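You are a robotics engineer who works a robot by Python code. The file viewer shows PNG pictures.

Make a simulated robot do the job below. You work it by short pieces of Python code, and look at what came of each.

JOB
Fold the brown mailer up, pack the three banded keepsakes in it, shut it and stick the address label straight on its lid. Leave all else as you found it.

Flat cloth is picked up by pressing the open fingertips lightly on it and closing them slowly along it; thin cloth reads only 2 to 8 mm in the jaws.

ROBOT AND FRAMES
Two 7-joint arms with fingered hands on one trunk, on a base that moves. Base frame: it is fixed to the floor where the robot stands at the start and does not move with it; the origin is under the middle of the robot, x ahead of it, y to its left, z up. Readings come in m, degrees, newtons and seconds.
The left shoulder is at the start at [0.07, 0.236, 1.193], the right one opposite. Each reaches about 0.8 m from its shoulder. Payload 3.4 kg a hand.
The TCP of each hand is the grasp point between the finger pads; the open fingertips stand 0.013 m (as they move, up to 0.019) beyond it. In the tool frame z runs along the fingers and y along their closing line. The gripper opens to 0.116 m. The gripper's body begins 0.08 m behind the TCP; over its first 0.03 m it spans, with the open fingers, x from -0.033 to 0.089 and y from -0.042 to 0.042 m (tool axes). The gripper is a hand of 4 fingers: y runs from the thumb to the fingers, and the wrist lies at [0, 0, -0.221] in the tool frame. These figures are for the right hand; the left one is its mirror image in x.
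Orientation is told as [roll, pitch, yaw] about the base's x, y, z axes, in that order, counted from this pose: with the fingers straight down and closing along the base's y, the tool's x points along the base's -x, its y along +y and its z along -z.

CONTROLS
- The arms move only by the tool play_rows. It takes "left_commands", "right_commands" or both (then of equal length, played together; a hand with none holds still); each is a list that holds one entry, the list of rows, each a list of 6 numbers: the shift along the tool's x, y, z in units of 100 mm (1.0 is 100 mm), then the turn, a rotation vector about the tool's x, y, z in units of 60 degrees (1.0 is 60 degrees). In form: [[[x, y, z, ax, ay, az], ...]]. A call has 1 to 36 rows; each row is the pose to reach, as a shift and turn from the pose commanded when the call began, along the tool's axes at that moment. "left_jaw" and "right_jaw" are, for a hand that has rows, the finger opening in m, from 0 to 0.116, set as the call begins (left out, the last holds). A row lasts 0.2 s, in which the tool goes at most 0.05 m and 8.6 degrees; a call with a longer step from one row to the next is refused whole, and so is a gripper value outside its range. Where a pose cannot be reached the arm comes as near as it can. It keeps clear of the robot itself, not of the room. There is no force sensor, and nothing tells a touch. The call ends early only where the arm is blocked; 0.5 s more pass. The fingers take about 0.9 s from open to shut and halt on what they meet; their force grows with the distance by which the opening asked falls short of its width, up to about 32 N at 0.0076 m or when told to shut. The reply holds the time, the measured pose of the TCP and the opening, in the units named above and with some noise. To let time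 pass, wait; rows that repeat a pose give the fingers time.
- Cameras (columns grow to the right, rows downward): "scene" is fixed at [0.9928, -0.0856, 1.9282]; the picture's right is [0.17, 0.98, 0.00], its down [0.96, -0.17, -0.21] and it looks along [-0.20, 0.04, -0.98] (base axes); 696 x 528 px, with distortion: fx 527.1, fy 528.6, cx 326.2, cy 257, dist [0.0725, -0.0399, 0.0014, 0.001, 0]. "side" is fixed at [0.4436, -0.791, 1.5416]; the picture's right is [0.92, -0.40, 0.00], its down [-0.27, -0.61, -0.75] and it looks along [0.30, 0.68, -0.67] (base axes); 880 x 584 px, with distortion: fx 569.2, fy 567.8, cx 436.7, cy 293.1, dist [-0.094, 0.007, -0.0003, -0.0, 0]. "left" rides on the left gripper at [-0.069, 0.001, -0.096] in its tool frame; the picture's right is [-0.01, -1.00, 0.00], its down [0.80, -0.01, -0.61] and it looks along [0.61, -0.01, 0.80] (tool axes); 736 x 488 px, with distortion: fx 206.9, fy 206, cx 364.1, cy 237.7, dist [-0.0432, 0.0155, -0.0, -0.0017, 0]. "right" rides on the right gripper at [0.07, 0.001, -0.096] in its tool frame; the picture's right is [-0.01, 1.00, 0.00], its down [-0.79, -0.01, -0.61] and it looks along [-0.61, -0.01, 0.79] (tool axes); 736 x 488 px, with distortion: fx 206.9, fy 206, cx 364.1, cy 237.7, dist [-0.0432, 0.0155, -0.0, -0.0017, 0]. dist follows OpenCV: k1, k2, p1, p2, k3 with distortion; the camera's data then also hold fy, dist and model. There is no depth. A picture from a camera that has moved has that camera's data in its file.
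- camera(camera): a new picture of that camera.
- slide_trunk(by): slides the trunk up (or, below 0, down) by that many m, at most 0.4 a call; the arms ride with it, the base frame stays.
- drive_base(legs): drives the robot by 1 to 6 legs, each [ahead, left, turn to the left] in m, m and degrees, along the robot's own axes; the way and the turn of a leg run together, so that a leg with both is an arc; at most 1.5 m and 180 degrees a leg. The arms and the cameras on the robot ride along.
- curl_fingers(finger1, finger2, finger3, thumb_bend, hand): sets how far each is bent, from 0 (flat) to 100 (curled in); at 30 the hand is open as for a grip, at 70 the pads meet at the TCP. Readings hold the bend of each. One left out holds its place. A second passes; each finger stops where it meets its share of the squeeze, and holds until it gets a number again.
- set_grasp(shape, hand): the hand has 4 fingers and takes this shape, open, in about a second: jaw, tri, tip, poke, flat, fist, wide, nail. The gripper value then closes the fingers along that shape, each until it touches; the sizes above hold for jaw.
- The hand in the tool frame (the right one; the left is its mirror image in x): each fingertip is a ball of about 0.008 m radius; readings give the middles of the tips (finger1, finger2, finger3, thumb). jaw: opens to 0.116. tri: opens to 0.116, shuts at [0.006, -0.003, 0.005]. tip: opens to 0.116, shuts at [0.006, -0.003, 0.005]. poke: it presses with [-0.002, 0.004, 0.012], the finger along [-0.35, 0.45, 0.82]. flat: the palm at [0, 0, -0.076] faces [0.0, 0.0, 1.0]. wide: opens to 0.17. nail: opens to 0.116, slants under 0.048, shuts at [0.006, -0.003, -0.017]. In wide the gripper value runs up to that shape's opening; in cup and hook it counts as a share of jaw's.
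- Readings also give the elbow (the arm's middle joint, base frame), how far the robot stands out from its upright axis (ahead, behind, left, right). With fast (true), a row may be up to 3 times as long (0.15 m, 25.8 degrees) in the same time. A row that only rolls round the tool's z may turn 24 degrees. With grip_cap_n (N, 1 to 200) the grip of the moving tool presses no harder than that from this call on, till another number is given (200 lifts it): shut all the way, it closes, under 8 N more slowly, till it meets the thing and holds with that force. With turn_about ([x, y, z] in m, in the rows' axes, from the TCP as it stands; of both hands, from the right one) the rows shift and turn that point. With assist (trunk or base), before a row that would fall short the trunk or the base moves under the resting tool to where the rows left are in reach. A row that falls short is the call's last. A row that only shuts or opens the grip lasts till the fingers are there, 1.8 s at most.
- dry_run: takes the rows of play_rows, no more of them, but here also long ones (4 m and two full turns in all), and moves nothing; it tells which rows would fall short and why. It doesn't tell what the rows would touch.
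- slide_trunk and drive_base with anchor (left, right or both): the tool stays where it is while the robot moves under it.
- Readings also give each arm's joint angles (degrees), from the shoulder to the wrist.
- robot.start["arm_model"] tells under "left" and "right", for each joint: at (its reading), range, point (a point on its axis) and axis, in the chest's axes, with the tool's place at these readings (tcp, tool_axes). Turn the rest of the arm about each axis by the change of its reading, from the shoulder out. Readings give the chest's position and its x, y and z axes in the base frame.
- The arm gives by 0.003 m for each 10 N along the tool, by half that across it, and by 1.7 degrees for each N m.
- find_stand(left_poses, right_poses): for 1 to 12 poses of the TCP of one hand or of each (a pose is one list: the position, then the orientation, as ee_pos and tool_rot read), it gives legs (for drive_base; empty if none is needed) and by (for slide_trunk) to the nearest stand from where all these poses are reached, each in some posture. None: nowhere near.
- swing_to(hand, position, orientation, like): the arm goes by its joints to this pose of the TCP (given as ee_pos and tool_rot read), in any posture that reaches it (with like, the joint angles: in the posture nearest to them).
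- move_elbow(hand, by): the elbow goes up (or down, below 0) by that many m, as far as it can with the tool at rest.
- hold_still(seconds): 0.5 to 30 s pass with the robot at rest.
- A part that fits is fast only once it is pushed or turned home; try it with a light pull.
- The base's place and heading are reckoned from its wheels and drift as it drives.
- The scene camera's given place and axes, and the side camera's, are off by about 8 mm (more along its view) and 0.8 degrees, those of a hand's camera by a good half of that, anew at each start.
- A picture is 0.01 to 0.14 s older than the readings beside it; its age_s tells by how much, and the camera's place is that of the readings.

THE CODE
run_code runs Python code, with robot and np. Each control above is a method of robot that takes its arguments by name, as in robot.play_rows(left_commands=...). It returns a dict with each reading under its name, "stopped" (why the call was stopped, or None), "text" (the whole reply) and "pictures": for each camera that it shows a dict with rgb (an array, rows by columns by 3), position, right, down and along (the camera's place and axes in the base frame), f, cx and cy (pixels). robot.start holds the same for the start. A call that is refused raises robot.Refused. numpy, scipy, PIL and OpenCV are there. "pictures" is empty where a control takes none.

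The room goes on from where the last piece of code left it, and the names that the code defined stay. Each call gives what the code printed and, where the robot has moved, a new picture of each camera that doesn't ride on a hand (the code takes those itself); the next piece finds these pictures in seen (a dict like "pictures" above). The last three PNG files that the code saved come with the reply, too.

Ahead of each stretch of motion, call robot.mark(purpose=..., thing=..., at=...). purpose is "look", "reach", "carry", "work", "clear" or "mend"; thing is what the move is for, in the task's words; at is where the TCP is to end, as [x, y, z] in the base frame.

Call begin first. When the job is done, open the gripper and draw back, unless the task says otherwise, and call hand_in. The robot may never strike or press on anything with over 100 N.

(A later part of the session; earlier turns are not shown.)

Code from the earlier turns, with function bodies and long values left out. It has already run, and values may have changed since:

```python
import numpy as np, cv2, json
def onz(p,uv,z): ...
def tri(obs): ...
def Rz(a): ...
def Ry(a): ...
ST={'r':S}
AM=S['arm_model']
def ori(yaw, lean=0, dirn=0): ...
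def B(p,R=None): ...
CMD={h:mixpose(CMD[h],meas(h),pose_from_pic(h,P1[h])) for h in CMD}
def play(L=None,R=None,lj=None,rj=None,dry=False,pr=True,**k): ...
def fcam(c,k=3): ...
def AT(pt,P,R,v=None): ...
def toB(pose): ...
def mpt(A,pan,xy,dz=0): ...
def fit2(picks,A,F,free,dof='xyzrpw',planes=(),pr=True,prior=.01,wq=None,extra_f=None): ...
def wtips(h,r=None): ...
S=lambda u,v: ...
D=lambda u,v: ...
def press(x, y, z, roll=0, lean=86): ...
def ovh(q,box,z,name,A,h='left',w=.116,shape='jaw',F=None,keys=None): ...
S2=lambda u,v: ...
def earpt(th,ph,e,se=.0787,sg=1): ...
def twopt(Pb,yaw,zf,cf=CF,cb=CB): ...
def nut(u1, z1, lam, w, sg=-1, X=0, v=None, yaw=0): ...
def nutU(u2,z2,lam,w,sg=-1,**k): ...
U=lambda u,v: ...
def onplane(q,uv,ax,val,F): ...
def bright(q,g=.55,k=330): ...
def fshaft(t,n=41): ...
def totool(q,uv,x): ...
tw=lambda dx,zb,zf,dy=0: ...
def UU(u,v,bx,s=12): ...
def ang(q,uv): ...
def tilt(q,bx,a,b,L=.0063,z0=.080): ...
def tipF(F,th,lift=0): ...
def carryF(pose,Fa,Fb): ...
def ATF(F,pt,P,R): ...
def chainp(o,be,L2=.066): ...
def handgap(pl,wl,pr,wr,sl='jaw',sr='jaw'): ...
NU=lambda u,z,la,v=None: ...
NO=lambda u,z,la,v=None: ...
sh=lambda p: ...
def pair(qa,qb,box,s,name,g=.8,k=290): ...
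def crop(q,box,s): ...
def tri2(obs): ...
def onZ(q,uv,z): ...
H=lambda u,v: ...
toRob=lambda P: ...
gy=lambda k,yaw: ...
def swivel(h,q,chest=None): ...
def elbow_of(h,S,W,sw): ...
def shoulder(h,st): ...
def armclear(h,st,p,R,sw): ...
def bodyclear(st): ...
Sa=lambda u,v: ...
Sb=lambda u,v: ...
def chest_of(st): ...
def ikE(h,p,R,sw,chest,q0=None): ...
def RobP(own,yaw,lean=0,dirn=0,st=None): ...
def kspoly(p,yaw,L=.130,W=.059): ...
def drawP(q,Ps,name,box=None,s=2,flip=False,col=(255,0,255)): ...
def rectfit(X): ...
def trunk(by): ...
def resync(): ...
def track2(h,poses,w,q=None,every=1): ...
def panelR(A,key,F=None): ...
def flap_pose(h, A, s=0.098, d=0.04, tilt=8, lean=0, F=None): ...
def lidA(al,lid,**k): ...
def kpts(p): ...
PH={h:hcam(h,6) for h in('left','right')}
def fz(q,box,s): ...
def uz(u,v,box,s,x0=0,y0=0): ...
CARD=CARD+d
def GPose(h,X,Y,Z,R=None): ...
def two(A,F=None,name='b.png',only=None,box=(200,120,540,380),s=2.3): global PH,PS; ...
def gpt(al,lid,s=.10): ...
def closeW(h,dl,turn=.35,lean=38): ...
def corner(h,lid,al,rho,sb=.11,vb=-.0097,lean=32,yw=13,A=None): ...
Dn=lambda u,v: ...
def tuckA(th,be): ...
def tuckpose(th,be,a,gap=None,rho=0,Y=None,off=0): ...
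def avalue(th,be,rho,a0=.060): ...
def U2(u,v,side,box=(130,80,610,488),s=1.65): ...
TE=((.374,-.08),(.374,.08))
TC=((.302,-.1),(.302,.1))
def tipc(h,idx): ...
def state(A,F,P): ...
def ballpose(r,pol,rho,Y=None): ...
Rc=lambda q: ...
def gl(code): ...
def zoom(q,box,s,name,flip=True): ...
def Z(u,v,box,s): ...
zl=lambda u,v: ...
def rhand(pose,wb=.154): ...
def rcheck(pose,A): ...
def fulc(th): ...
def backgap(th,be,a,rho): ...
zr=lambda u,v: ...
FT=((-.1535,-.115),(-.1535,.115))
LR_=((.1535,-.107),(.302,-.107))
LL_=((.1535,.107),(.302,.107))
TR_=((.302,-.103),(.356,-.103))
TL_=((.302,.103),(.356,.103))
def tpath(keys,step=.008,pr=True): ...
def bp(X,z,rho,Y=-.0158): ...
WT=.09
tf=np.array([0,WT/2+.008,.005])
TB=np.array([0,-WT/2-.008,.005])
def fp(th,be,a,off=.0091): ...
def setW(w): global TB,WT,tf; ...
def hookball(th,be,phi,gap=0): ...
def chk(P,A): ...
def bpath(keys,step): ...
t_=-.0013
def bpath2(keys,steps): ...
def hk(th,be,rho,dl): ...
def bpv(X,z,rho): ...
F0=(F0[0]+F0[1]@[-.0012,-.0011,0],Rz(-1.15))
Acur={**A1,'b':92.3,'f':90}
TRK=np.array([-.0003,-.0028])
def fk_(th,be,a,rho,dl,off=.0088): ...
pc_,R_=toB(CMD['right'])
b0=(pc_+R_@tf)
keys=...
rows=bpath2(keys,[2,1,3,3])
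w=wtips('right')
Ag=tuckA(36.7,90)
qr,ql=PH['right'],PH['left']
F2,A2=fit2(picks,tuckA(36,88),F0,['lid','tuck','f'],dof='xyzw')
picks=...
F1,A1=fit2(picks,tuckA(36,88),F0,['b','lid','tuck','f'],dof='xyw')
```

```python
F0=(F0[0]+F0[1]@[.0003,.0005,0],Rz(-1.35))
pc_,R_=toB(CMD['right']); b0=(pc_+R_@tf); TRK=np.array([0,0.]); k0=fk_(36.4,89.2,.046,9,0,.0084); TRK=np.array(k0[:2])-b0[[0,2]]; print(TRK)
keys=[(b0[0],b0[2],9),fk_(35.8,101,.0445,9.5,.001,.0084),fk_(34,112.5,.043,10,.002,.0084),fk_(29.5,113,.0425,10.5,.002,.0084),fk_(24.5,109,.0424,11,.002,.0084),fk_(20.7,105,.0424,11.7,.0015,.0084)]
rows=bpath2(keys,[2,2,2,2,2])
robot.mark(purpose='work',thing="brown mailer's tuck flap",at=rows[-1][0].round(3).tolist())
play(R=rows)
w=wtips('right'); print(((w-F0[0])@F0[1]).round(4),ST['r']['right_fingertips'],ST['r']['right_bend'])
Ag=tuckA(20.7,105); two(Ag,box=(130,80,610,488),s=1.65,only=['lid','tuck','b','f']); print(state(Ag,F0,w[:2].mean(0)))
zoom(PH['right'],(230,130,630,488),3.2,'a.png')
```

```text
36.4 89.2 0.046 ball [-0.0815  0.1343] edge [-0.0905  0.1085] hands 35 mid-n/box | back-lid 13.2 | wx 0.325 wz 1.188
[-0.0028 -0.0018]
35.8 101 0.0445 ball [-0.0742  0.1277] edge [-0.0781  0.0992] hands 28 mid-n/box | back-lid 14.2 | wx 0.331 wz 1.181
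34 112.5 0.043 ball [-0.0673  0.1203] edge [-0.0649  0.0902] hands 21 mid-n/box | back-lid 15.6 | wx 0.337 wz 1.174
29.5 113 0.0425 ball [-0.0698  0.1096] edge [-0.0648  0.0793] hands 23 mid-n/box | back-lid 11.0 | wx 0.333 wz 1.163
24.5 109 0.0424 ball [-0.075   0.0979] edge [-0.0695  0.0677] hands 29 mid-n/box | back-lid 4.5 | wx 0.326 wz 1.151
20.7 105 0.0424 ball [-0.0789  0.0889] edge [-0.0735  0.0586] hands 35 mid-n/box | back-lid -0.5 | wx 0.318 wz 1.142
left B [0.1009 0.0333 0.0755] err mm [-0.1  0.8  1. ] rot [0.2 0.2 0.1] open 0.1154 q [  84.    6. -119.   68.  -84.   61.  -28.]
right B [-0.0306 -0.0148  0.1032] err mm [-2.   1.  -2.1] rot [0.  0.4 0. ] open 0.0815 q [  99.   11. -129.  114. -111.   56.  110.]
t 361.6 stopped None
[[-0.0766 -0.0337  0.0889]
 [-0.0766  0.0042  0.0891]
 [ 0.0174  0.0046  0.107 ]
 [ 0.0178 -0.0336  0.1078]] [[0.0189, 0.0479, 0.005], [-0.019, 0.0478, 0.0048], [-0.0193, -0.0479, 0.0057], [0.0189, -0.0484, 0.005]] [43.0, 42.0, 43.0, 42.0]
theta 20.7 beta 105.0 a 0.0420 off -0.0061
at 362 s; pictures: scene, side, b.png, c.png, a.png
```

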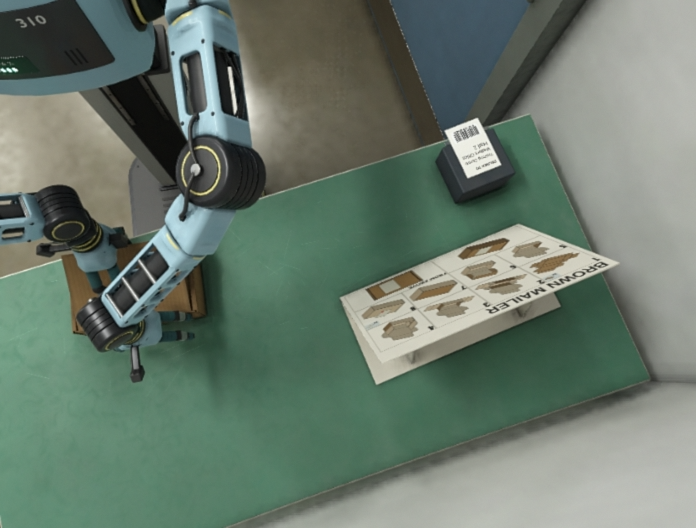

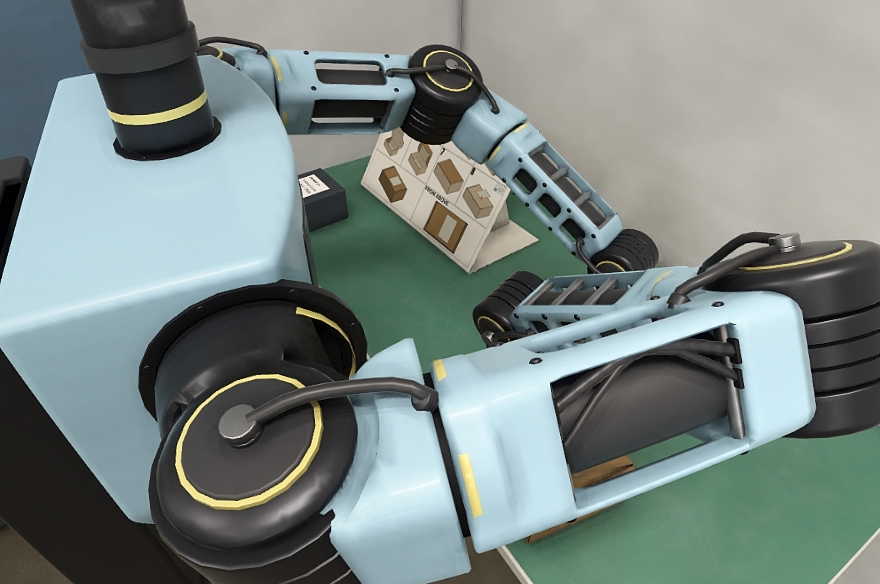

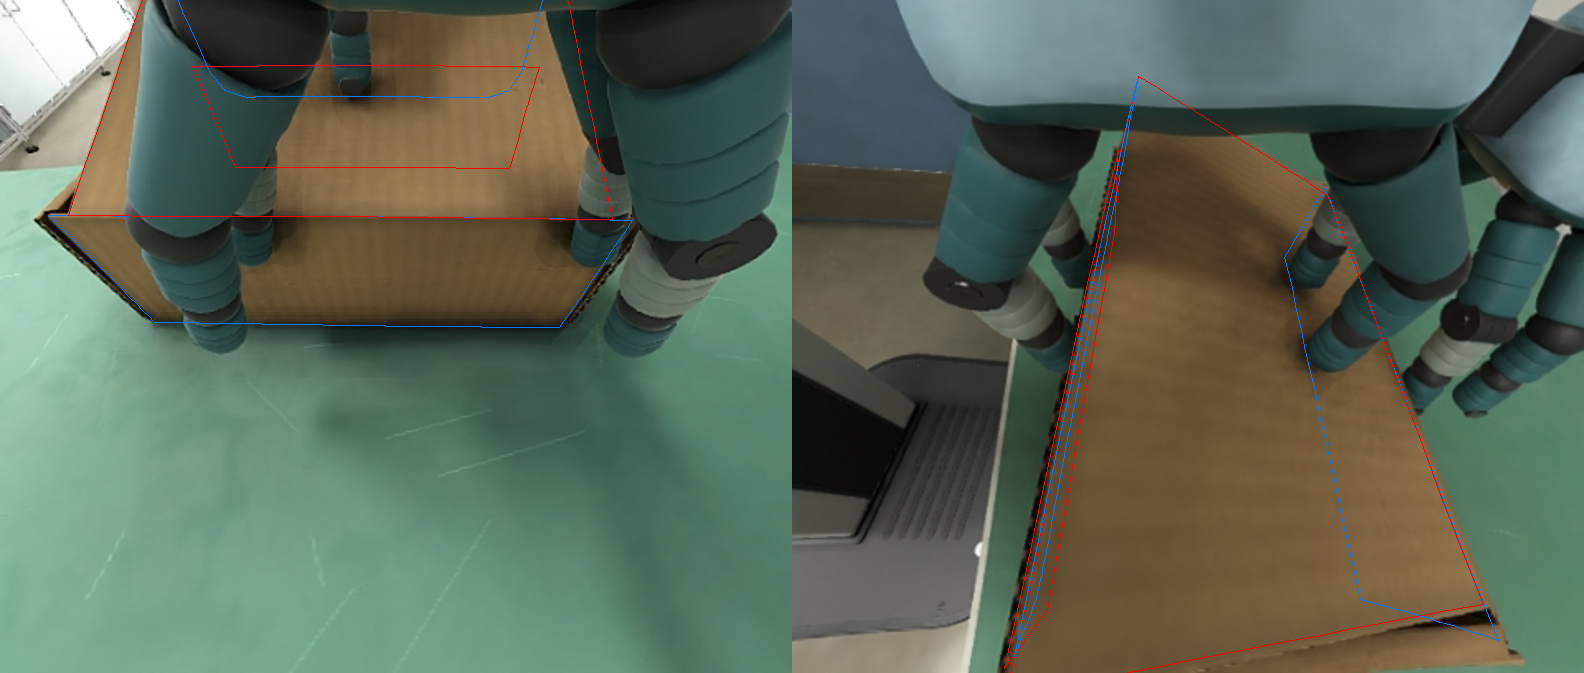

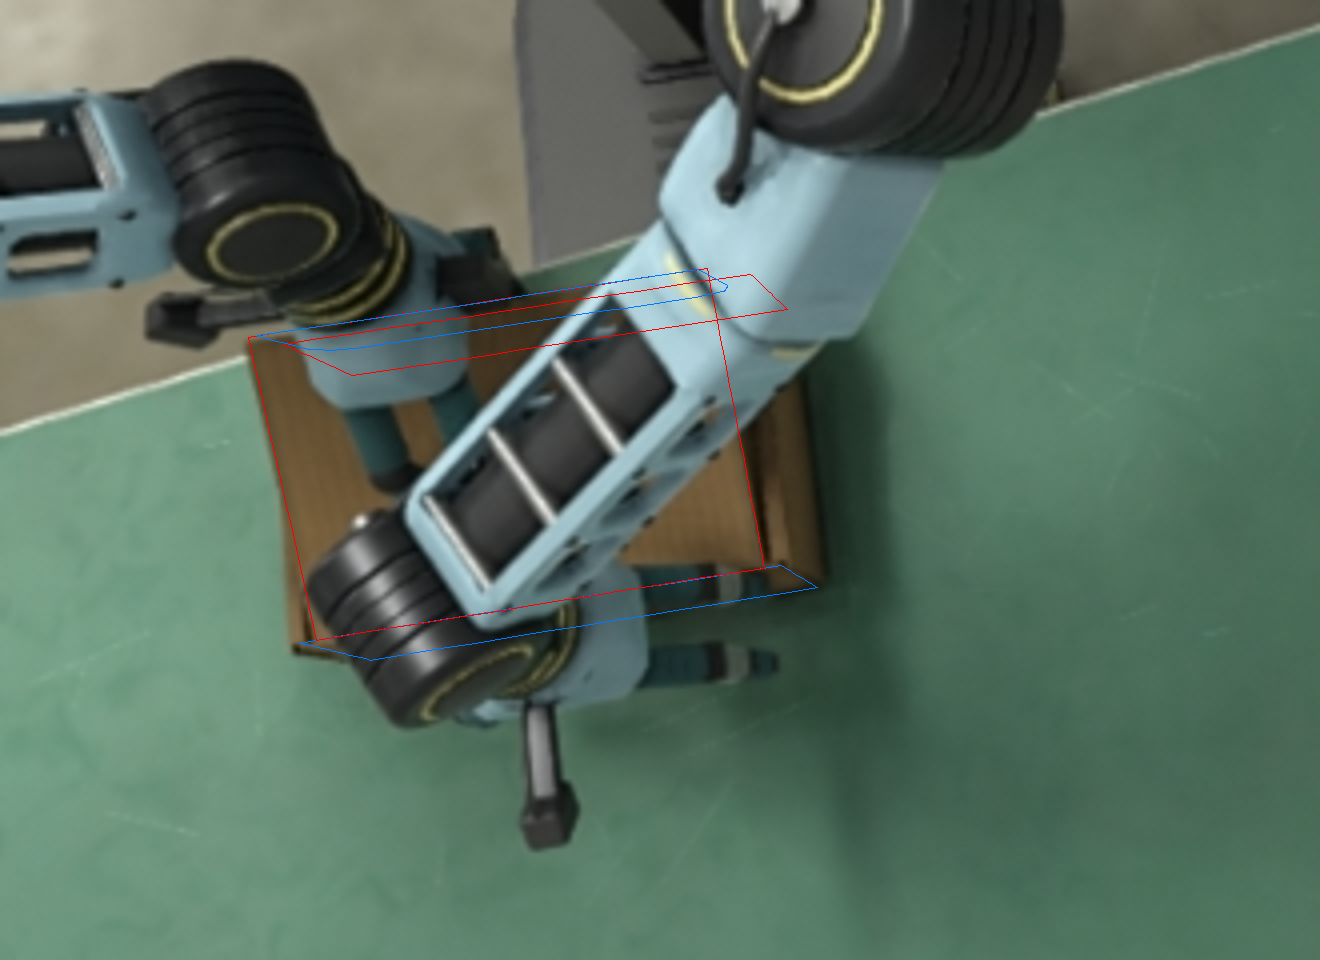

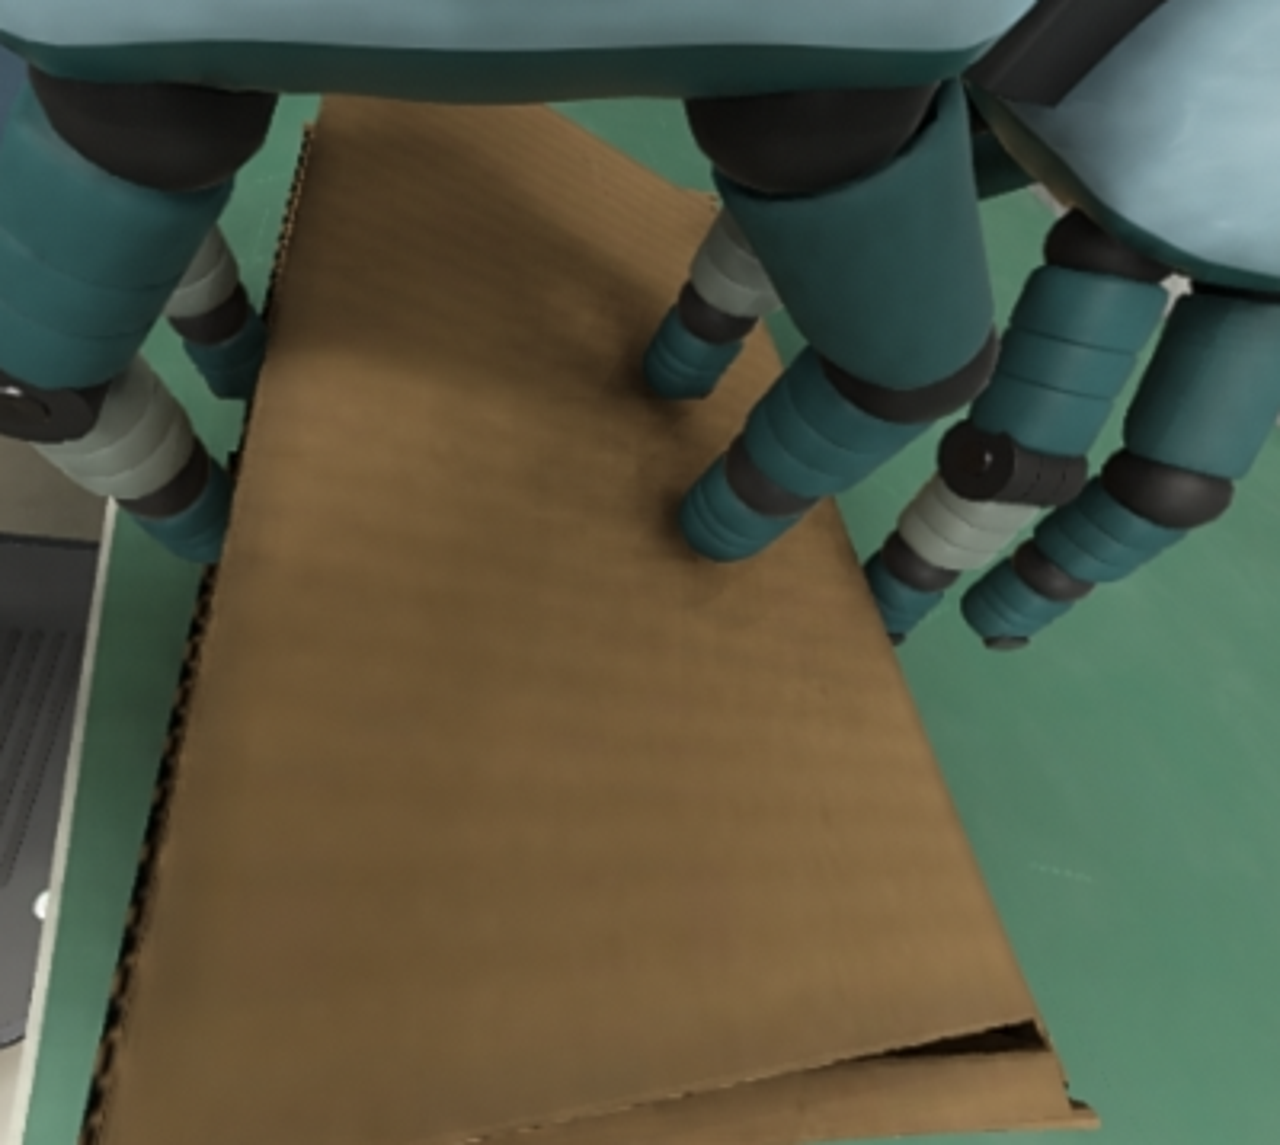

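```python
Hh=mpt(Acur,'lid',(.1535,0))[[0,2]]; print(Hh)
def lp(th,r,rho,gap=0):
    t=np.radians(th); c=Hh+r*np.array([-np.cos(t),np.sin(t)])+(.0091+gap)*np.array([np.sin(t),np.cos(t)])-np.array([-.0015,-.002])
    return AT(TB,np.array([c[0],-.0145,c[1]]),Ry(-rho)@ori(90))
pc_,R_=toB(CMD['right']); print((pc_+R_@TB).round(4))
ks=[(20.5,.066,11.7,.001),(20.5,.078,11,.002),(20.5,.097,9.5,.003),(20.5,.114,8,.003),(20,.122,7.5,.001),(17.5,.123,7.5,0),(14,.123,7.5,0),(10.5,.123,7.5,0),(7,.123,7.5,0),(4,.123,7.5,0),(1.5,.123,7.5,0),(-.3,.123,7.5,0),(-1.5,.123,7.5,0)]
rows=[lp(*k) for k in ks]
for k,P in zip(ks,rows): p_,R_=toB(P); print(k,(p_+R_@TB)[[0,2]].round(4),(p_+R_@tf)[[0,2]].round(4),'wx %.3f'%((P[0]+P[1]@[0,0,-.221])[0]-.366))
robot.mark(purpose='work',thing="brown mailer's lid",at=rows[-1][0].round(3).tolist())
play(R=rows)
w=wtips('right'); print(((w-F0[0])@F0[1]).round(4),ST['r']['right_fingertips'],ST['r']['right_bend'])
Ag=tuckA(0,90); two(Ag,box=(130,80,610,488),s=1.65,only=['lid','b','f','oR','sR'])
zoom(PH['right'],(230,100,680,488),3,'a.png')
```

```text
[0.0726 0.0777]
[ 0.0194 -0.0158  0.1101]
(20.5, 0.066, 11.7, 0.001) [0.0158 0.1123] [-0.0782  0.0928] wx 0.318
(20.5, 0.078, 11, 0.002) [0.0049 0.1175] [-0.0893  0.0991] wx 0.309
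(20.5, 0.097, 9.5, 0.003) [-0.0125  0.125 ] [-0.1072  0.1092] wx 0.297
(20.5, 0.114, 8, 0.003) [-0.0285  0.131 ] [-0.1235  0.1176] wx 0.287
(20, 0.122, 7.5, 0.001) [-0.0371  0.131 ] [-0.1323  0.1184] wx 0.280
(17.5, 0.123, 7.5, 0) [-0.0405  0.1254] [-0.1357  0.1129] wx 0.277
(14, 0.123, 7.5, 0) [-0.0431  0.1183] [-0.1382  0.1058] wx 0.274
(10.5, 0.123, 7.5, 0) [-0.0452  0.1111] [-0.1404  0.0986] wx 0.272
(7, 0.123, 7.5, 0) [-0.0469  0.1038] [-0.1421  0.0912] wx 0.271
(4, 0.123, 7.5, 0) [-0.048   0.0974] [-0.1432  0.0849] wx 0.270
(1.5, 0.123, 7.5, 0) [-0.0486  0.0921] [-0.1438  0.0795] wx 0.269
(-0.3, 0.123, 7.5, 0) [-0.049   0.0882] [-0.1441  0.0757] wx 0.269
(-1.5, 0.123, 7.5, 0) [-0.0491  0.0856] [-0.1443  0.0731] wx 0.268
left B [0.1008 0.0332 0.0751] err mm [-0.2  0.7  0.6] rot [0.3 0.2 0.1] open 0.1142 q [  85.    6. -119.   69.  -84.   61.  -28.]
right B [-0.0969 -0.0131  0.0826] err mm [ 0.5  1.4 -1.7] rot [-0.3 -0.1  0.1] open 0.0793 q [  96.    8. -130.  120. -115.   57.  120.]
t 364.6 stopped None
[[-0.1432 -0.0326  0.0714]
 [-0.1429  0.0056  0.0716]
 [-0.048   0.0059  0.0852]
 [-0.0483 -0.032   0.0841]] [[0.0194, 0.0474, 0.0051], [-0.0188, 0.047, 0.0047], [-0.019, -0.0488, 0.0038], [0.0189, -0.0484, 0.005]] [43.0, 43.0, 43.0, 43.0]
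at 365 s; pictures: scene, side, b.png, c.png, a.png
```

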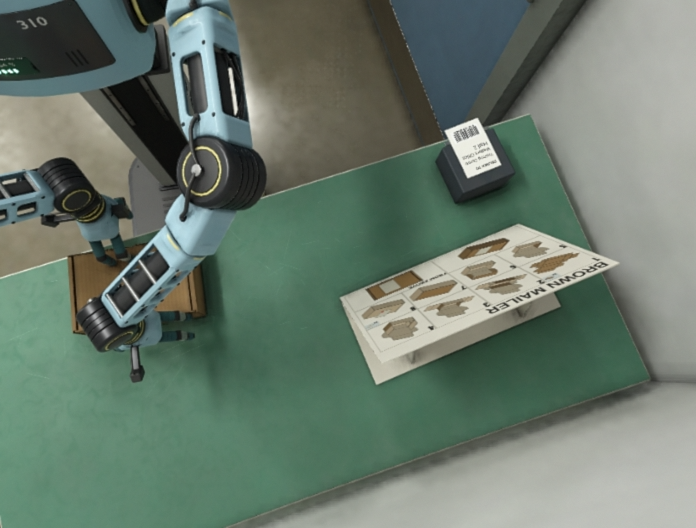

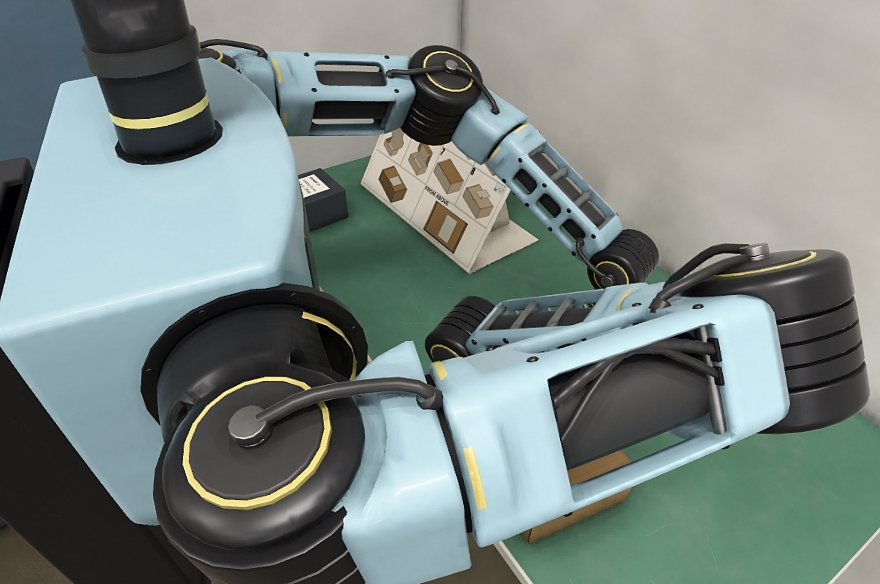

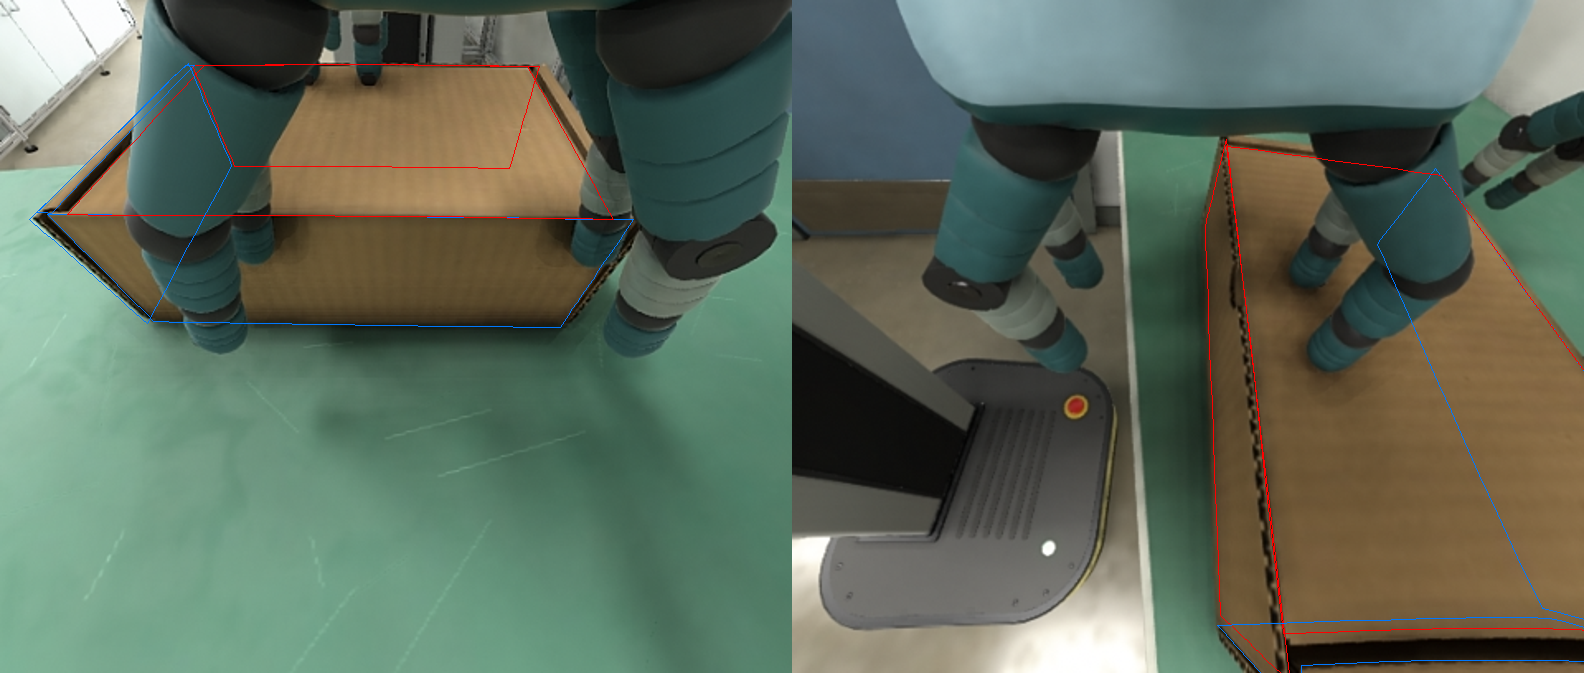

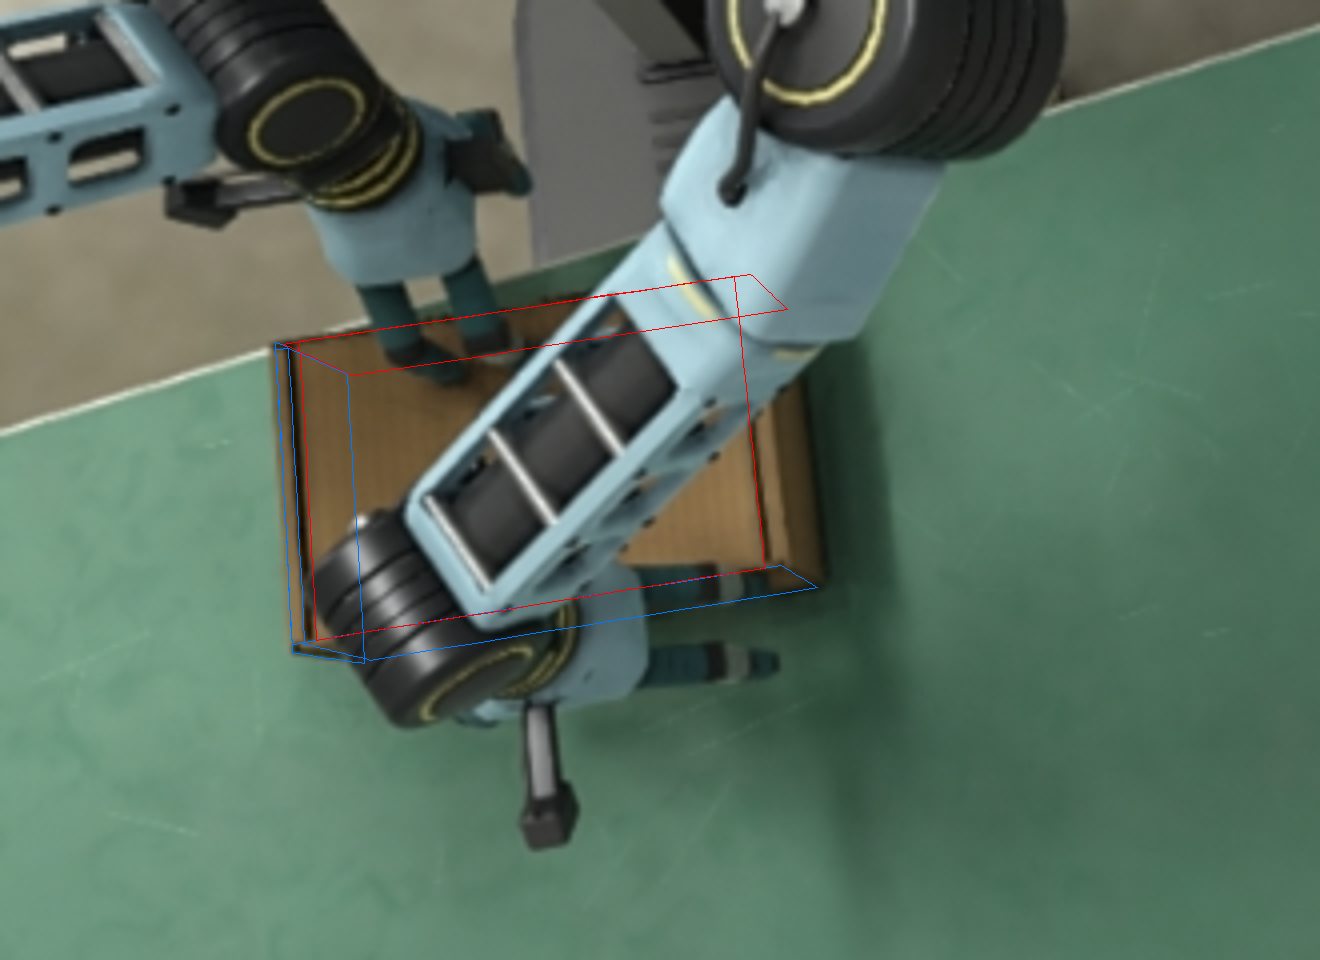

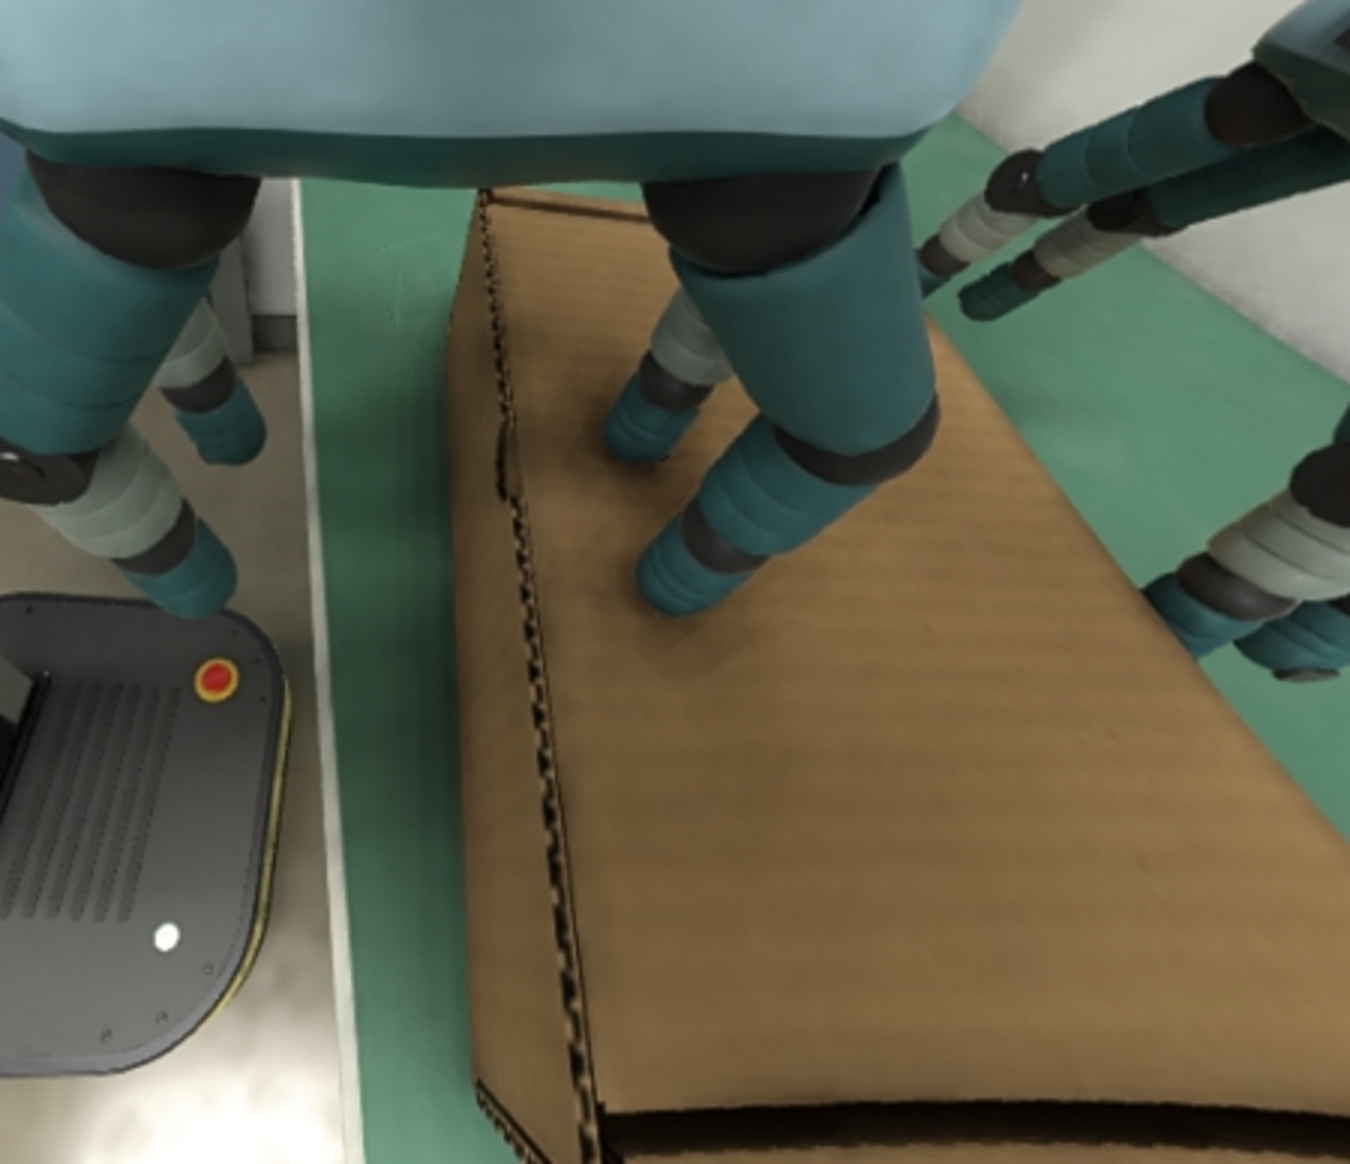

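```python
PS={c:fcam(c) for c in('scene','side')}
zoom(PS['scene'],(415,100,535,220),9,'a.png',flip=False); zoom(PS['side'],(280,120,550,290),5,'b.png',flip=False); zoom(PS['scene'],(330,215,630,395),5,'c.png',flip=False)
print(CARD)
```

```text
[[ 0.7613  0.3705  0.82  ]
 [ 0.8493 -0.0423  0.82  ]
 [ 1.0039 -0.0128  1.0872]
 [ 0.9159  0.401   1.0872]]
at 365 s; pictures: a.png, b.png, c.png
```

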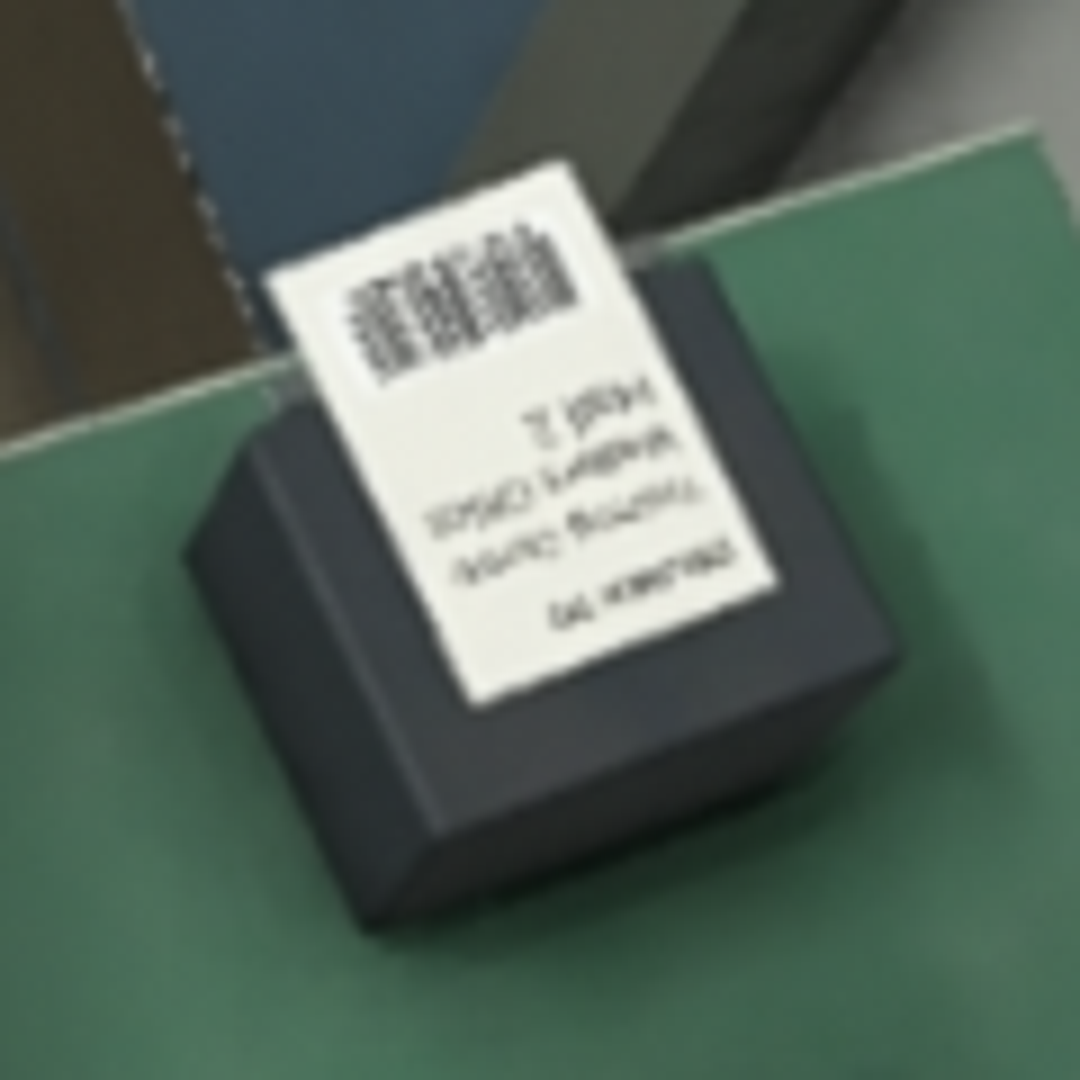

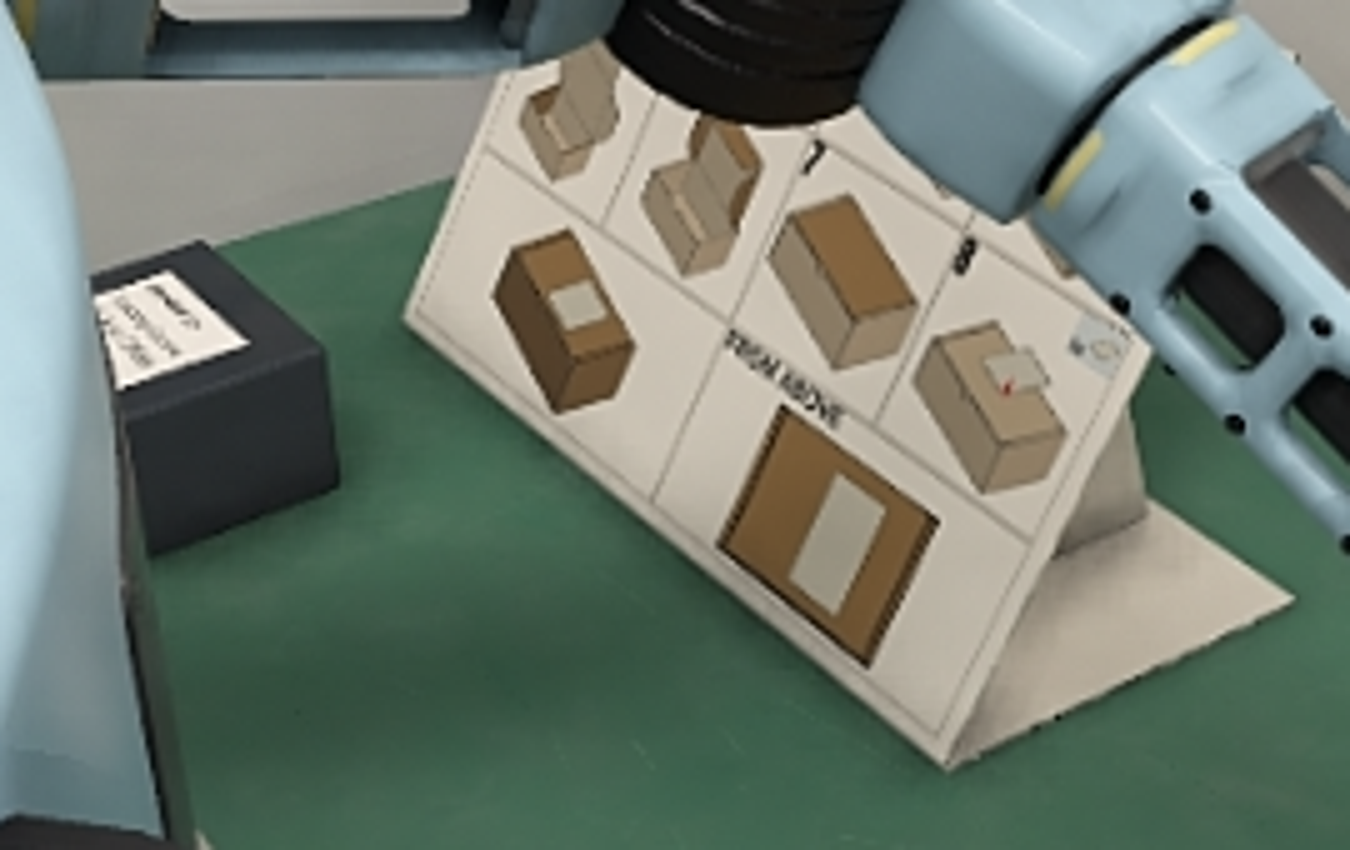

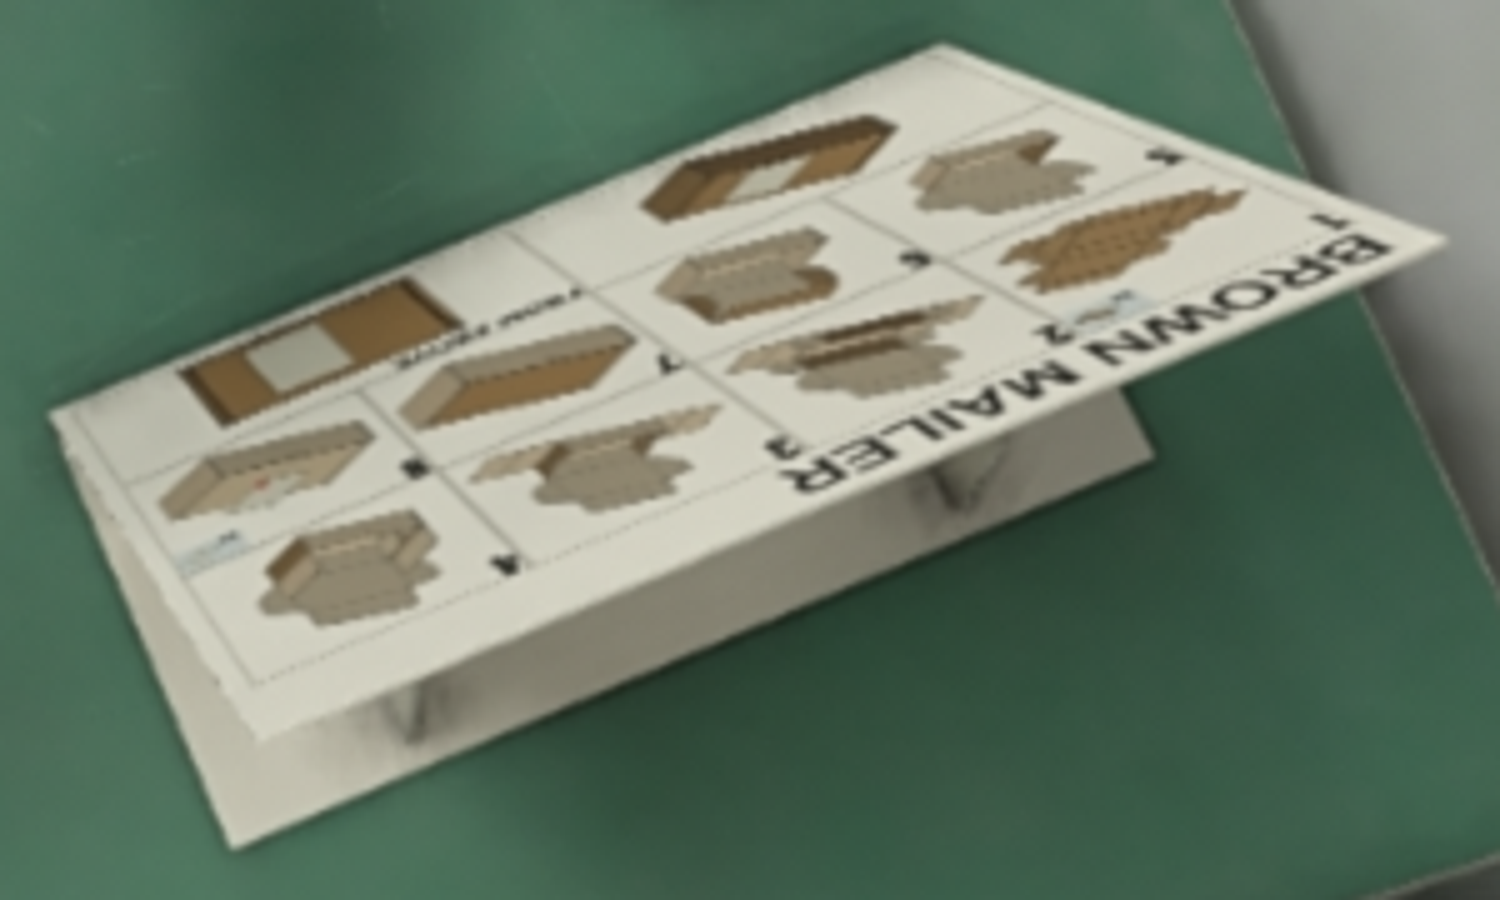

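```python
Hm=cv2.getPerspectiveTransform(np.float32([(784,404),(942,520),(870,669),(715,547)]),np.float32([(.077,.1195),(.077,-.1195),(-.077,-.1195),(-.077,.1195)]))
print(cv2.perspectiveTransform(np.float32([[(840,472),(888,509),(836,618),(788,580)]]),Hm).round(4))
Hm=cv2.getPerspectiveTransform(np.float32([(464,326),(219,428),(176,373),(414,273)]),np.float32([(.077,.1195),(.077,-.1195),(-.077,-.1195),(-.077,.1195)]))
print(cv2.perspectiveTransform(np.float32([[(353,361),(277,394),(244,351),(320,319)]]),Hm).round(4))
sc=lambda u,v:np.array([415+(u+.5)/9-.5,100+(v+.5)/9-.5]); sd=lambda u,v:np.array([280+(u+.5)/5-.5,120+(v+.5)/5-.5])
qs,qd=PS['scene'],PS['side']
for n,a,b in(('label fr',(476,711),(251,343)),('label fl',(780,583),(168,269)),('disp top fr',(438,836),(326,350)),('disp top fl',(903,655),(200,240)),('disp bot fr',(368,937),(340,486))):
    print(n,[np.round(x,4) for x in tri([(qs,sc(*a)),(qd,sd(*b))])])
for z in(.89,.895,.90):
    Lc=onz(qs,np.array([sc(264,275),sc(567,155),sc(780,583),sc(476,711)]),z); print(z,Lc.round(4).tolist(),np.linalg.norm(Lc-np.roll(Lc,1,0),axis=1).round(4))
print(onz(qs,np.array([sc(252,440),sc(283,412),sc(268,385),sc(712,255),sc(668,238),sc(903,655),sc(438,836)]),.893).round(4))
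```

```text
[[[ 0.056   0.0179]
  [ 0.0549 -0.0552]
  [-0.0586 -0.0559]
  [-0.0582  0.0177]]]
[[[ 0.054   0.019 ]
  [ 0.0567 -0.0564]
  [-0.0629 -0.0547]
  [-0.0631  0.0216]]]
label fr [array([0.6649, 0.2598, 0.8954]), array([0.08, 0.09])]
label fl [array([0.6477, 0.3347, 0.8968]), array([0.2, 0.2])]
disp top fr [array([0.693 , 0.2445, 0.8937]), array([0.38, 0.35])]
disp top fl [array([0.6688, 0.3591, 0.8941]), array([0.29, 0.27])]
disp bot fr [array([0.6932, 0.2462, 0.8213]), array([0.04, 0.05])]
0.89 [[0.5489, 0.2376, 0.89], [0.5325, 0.3142, 0.89], [0.6458, 0.3374, 0.89], [0.6633, 0.2616, 0.89]] [0.1169 0.0782 0.1156 0.0777]
0.895 [[0.551, 0.236, 0.895], [0.5348, 0.3122, 0.895], [0.6474, 0.3353, 0.895], [0.6649, 0.2599, 0.895]] [0.1164 0.0779 0.115  0.0774]
0.9 [[0.5531, 0.2344, 0.9], [0.537, 0.3102, 0.9], [0.6491, 0.3332, 0.9], [0.6665, 0.2582, 0.9]] [0.1158 0.0775 0.1145 0.077 ]
[[0.5899 0.2249 0.893 ]
 [0.5844 0.2335 0.893 ]
 [0.5772 0.2315 0.893 ]
 [0.5648 0.3402 0.893 ]
 [0.5587 0.3312 0.893 ]
 [0.669  0.3593 0.893 ]
 [0.6921 0.2451 0.893 ]]
at 365 s; pictures: none, as the robot has not moved
```

```python
print(np.array(AM['left']['range']).round(0).tolist())
LC=np.array([[.551,.236,.895],[.5348,.3122,.895],[.6474,.3353,.895],[.6649,.2599,.895]]); u=(LC[2]+LC[3]-LC[0]-LC[1]); AZ=np.degrees(np.arctan2(u[1],u[0])); u=u/np.linalg.norm(u); NE=(LC[0]+LC[1])/2; print(AZ,NE)
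def Hor(az,tilt,up=1):
    z=np.array([np.cos(np.radians(tilt)),0,-np.sin(np.radians(tilt))]); y=up*np.array([np.sin(np.radians(tilt)),0,np.cos(np.radians(tilt))]); return Rz(az)@np.c_[np.cross(y,z),y,z]
st0=[.366,-.4161,-1.45,.111]
def tryik(p,R,st,sws=(20,45,70,100),q0=None):
    out=[]
    for sw in sws:
        best=None
        for q_ in ([q0] if q0 is not None else [[80,40,-90,80,-90,60,60],[20,40,-40,80,0,30,0],[20,40,-40,80,90,-40,-60],[20,40,-40,80,-90,40,60],[20,40,-40,80,-90,40,-120]]):
            q,e,a,s=ikE('left',p,R,sw,chest_of(st),q_)
            if best is None or e+a+abs(s-sw)*.05<best[0]-.05: best=(e+a+abs(s-sw)*.05,q,e,a,s)
        out.append('   sw %d q %s e %.1f a %.1f'%(best[4],best[1].round(0),best[2],best[3]))
    print('\n'.join(out))
for up in(1,-1):
    for nm,p,az in(('pick',NE+u*.008,AZ),('place',B([-.052,-.019,.105]),-1.35)):
        R=Hor(az,20,up); W=p-.221*R[:,2]; print(nm,up,'wrist',W.round(3),'d %.3f'%np.linalg.norm(W-shoulder('left',st0))); tryik(p,R,st0)
```

```text
[[-66.0, 170.0], [-23.0, 147.0], [-147.0, 147.0], [2.0, 144.0], [-164.0, 164.0], [-115.0, 115.0], [-172.0, 172.0]]
11.72282411916689 [0.5429 0.2741 0.895 ]
pick 1 wrist [0.347 0.234 0.971] d 0.542
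   sw 20 q [-16.  22.  92.  53. -92.  78.  79.] e 0.0 a 0.0
   sw 45 q [-29.  23.  74.  53. -69.  68.  77.] e 0.0 a 0.0
   sw 70 q [-41.  28.  57.  53. -43.  59.  70.] e 0.0 a 0.0
   sw 100 q [-53.  37.  37.  53.  -8.  54.  57.] e 0.0 a 0.0
place 1 wrist [ 0.501 -0.456  1.003] d 0.413
   sw 20 q [ 14.  12. -91. 101. -57. -90.  92.] e 0.0 a 0.0
   sw 44 q [  34.    8. -110.  101.  -38. -104.  104.] e 0.0 a 0.0
   sw 69 q [  51.   -1. -126.  101.  -15. -112.  122.] e 0.0 a 0.0
   sw 99 q [  69.  -18. -141.  101.   14. -112.  145.] e 0.0 a 0.0
pick -1 wrist [0.347 0.234 0.971] d 0.542
   sw 19 q [ -16.   22.   92.   53.  -92.   78. -101.] e 0.0 a 0.0
   sw 45 q [ -29.   23.   74.   53.  -69.   68. -103.] e 0.0 a 0.0
   sw 70 q [ -41.   28.   57.   53.  -43.   59. -110.] e 0.0 a 0.0
   sw 100 q [ -53.   37.   37.   53.   -8.   54. -123.] e 0.0 a 0.0
place -1 wrist [ 0.501 -0.456  1.003] d 0.413
   sw 19 q [ 14.  12. -91. 101. -57. -90. -88.] e 0.0 a 0.0
   sw 44 q [  34.    8. -110.  101.  -38. -104.  -76.] e 0.0 a 0.0
   sw 69 q [  51.   -1. -126.  101.  -15. -112.  -58.] e 0.0 a 0.0
   sw 99 q [  69.  -18. -141.  101.   14. -112.  -35.] e 0.0 a 0.0
at 365 s; pictures: none, as the robot has not moved
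```

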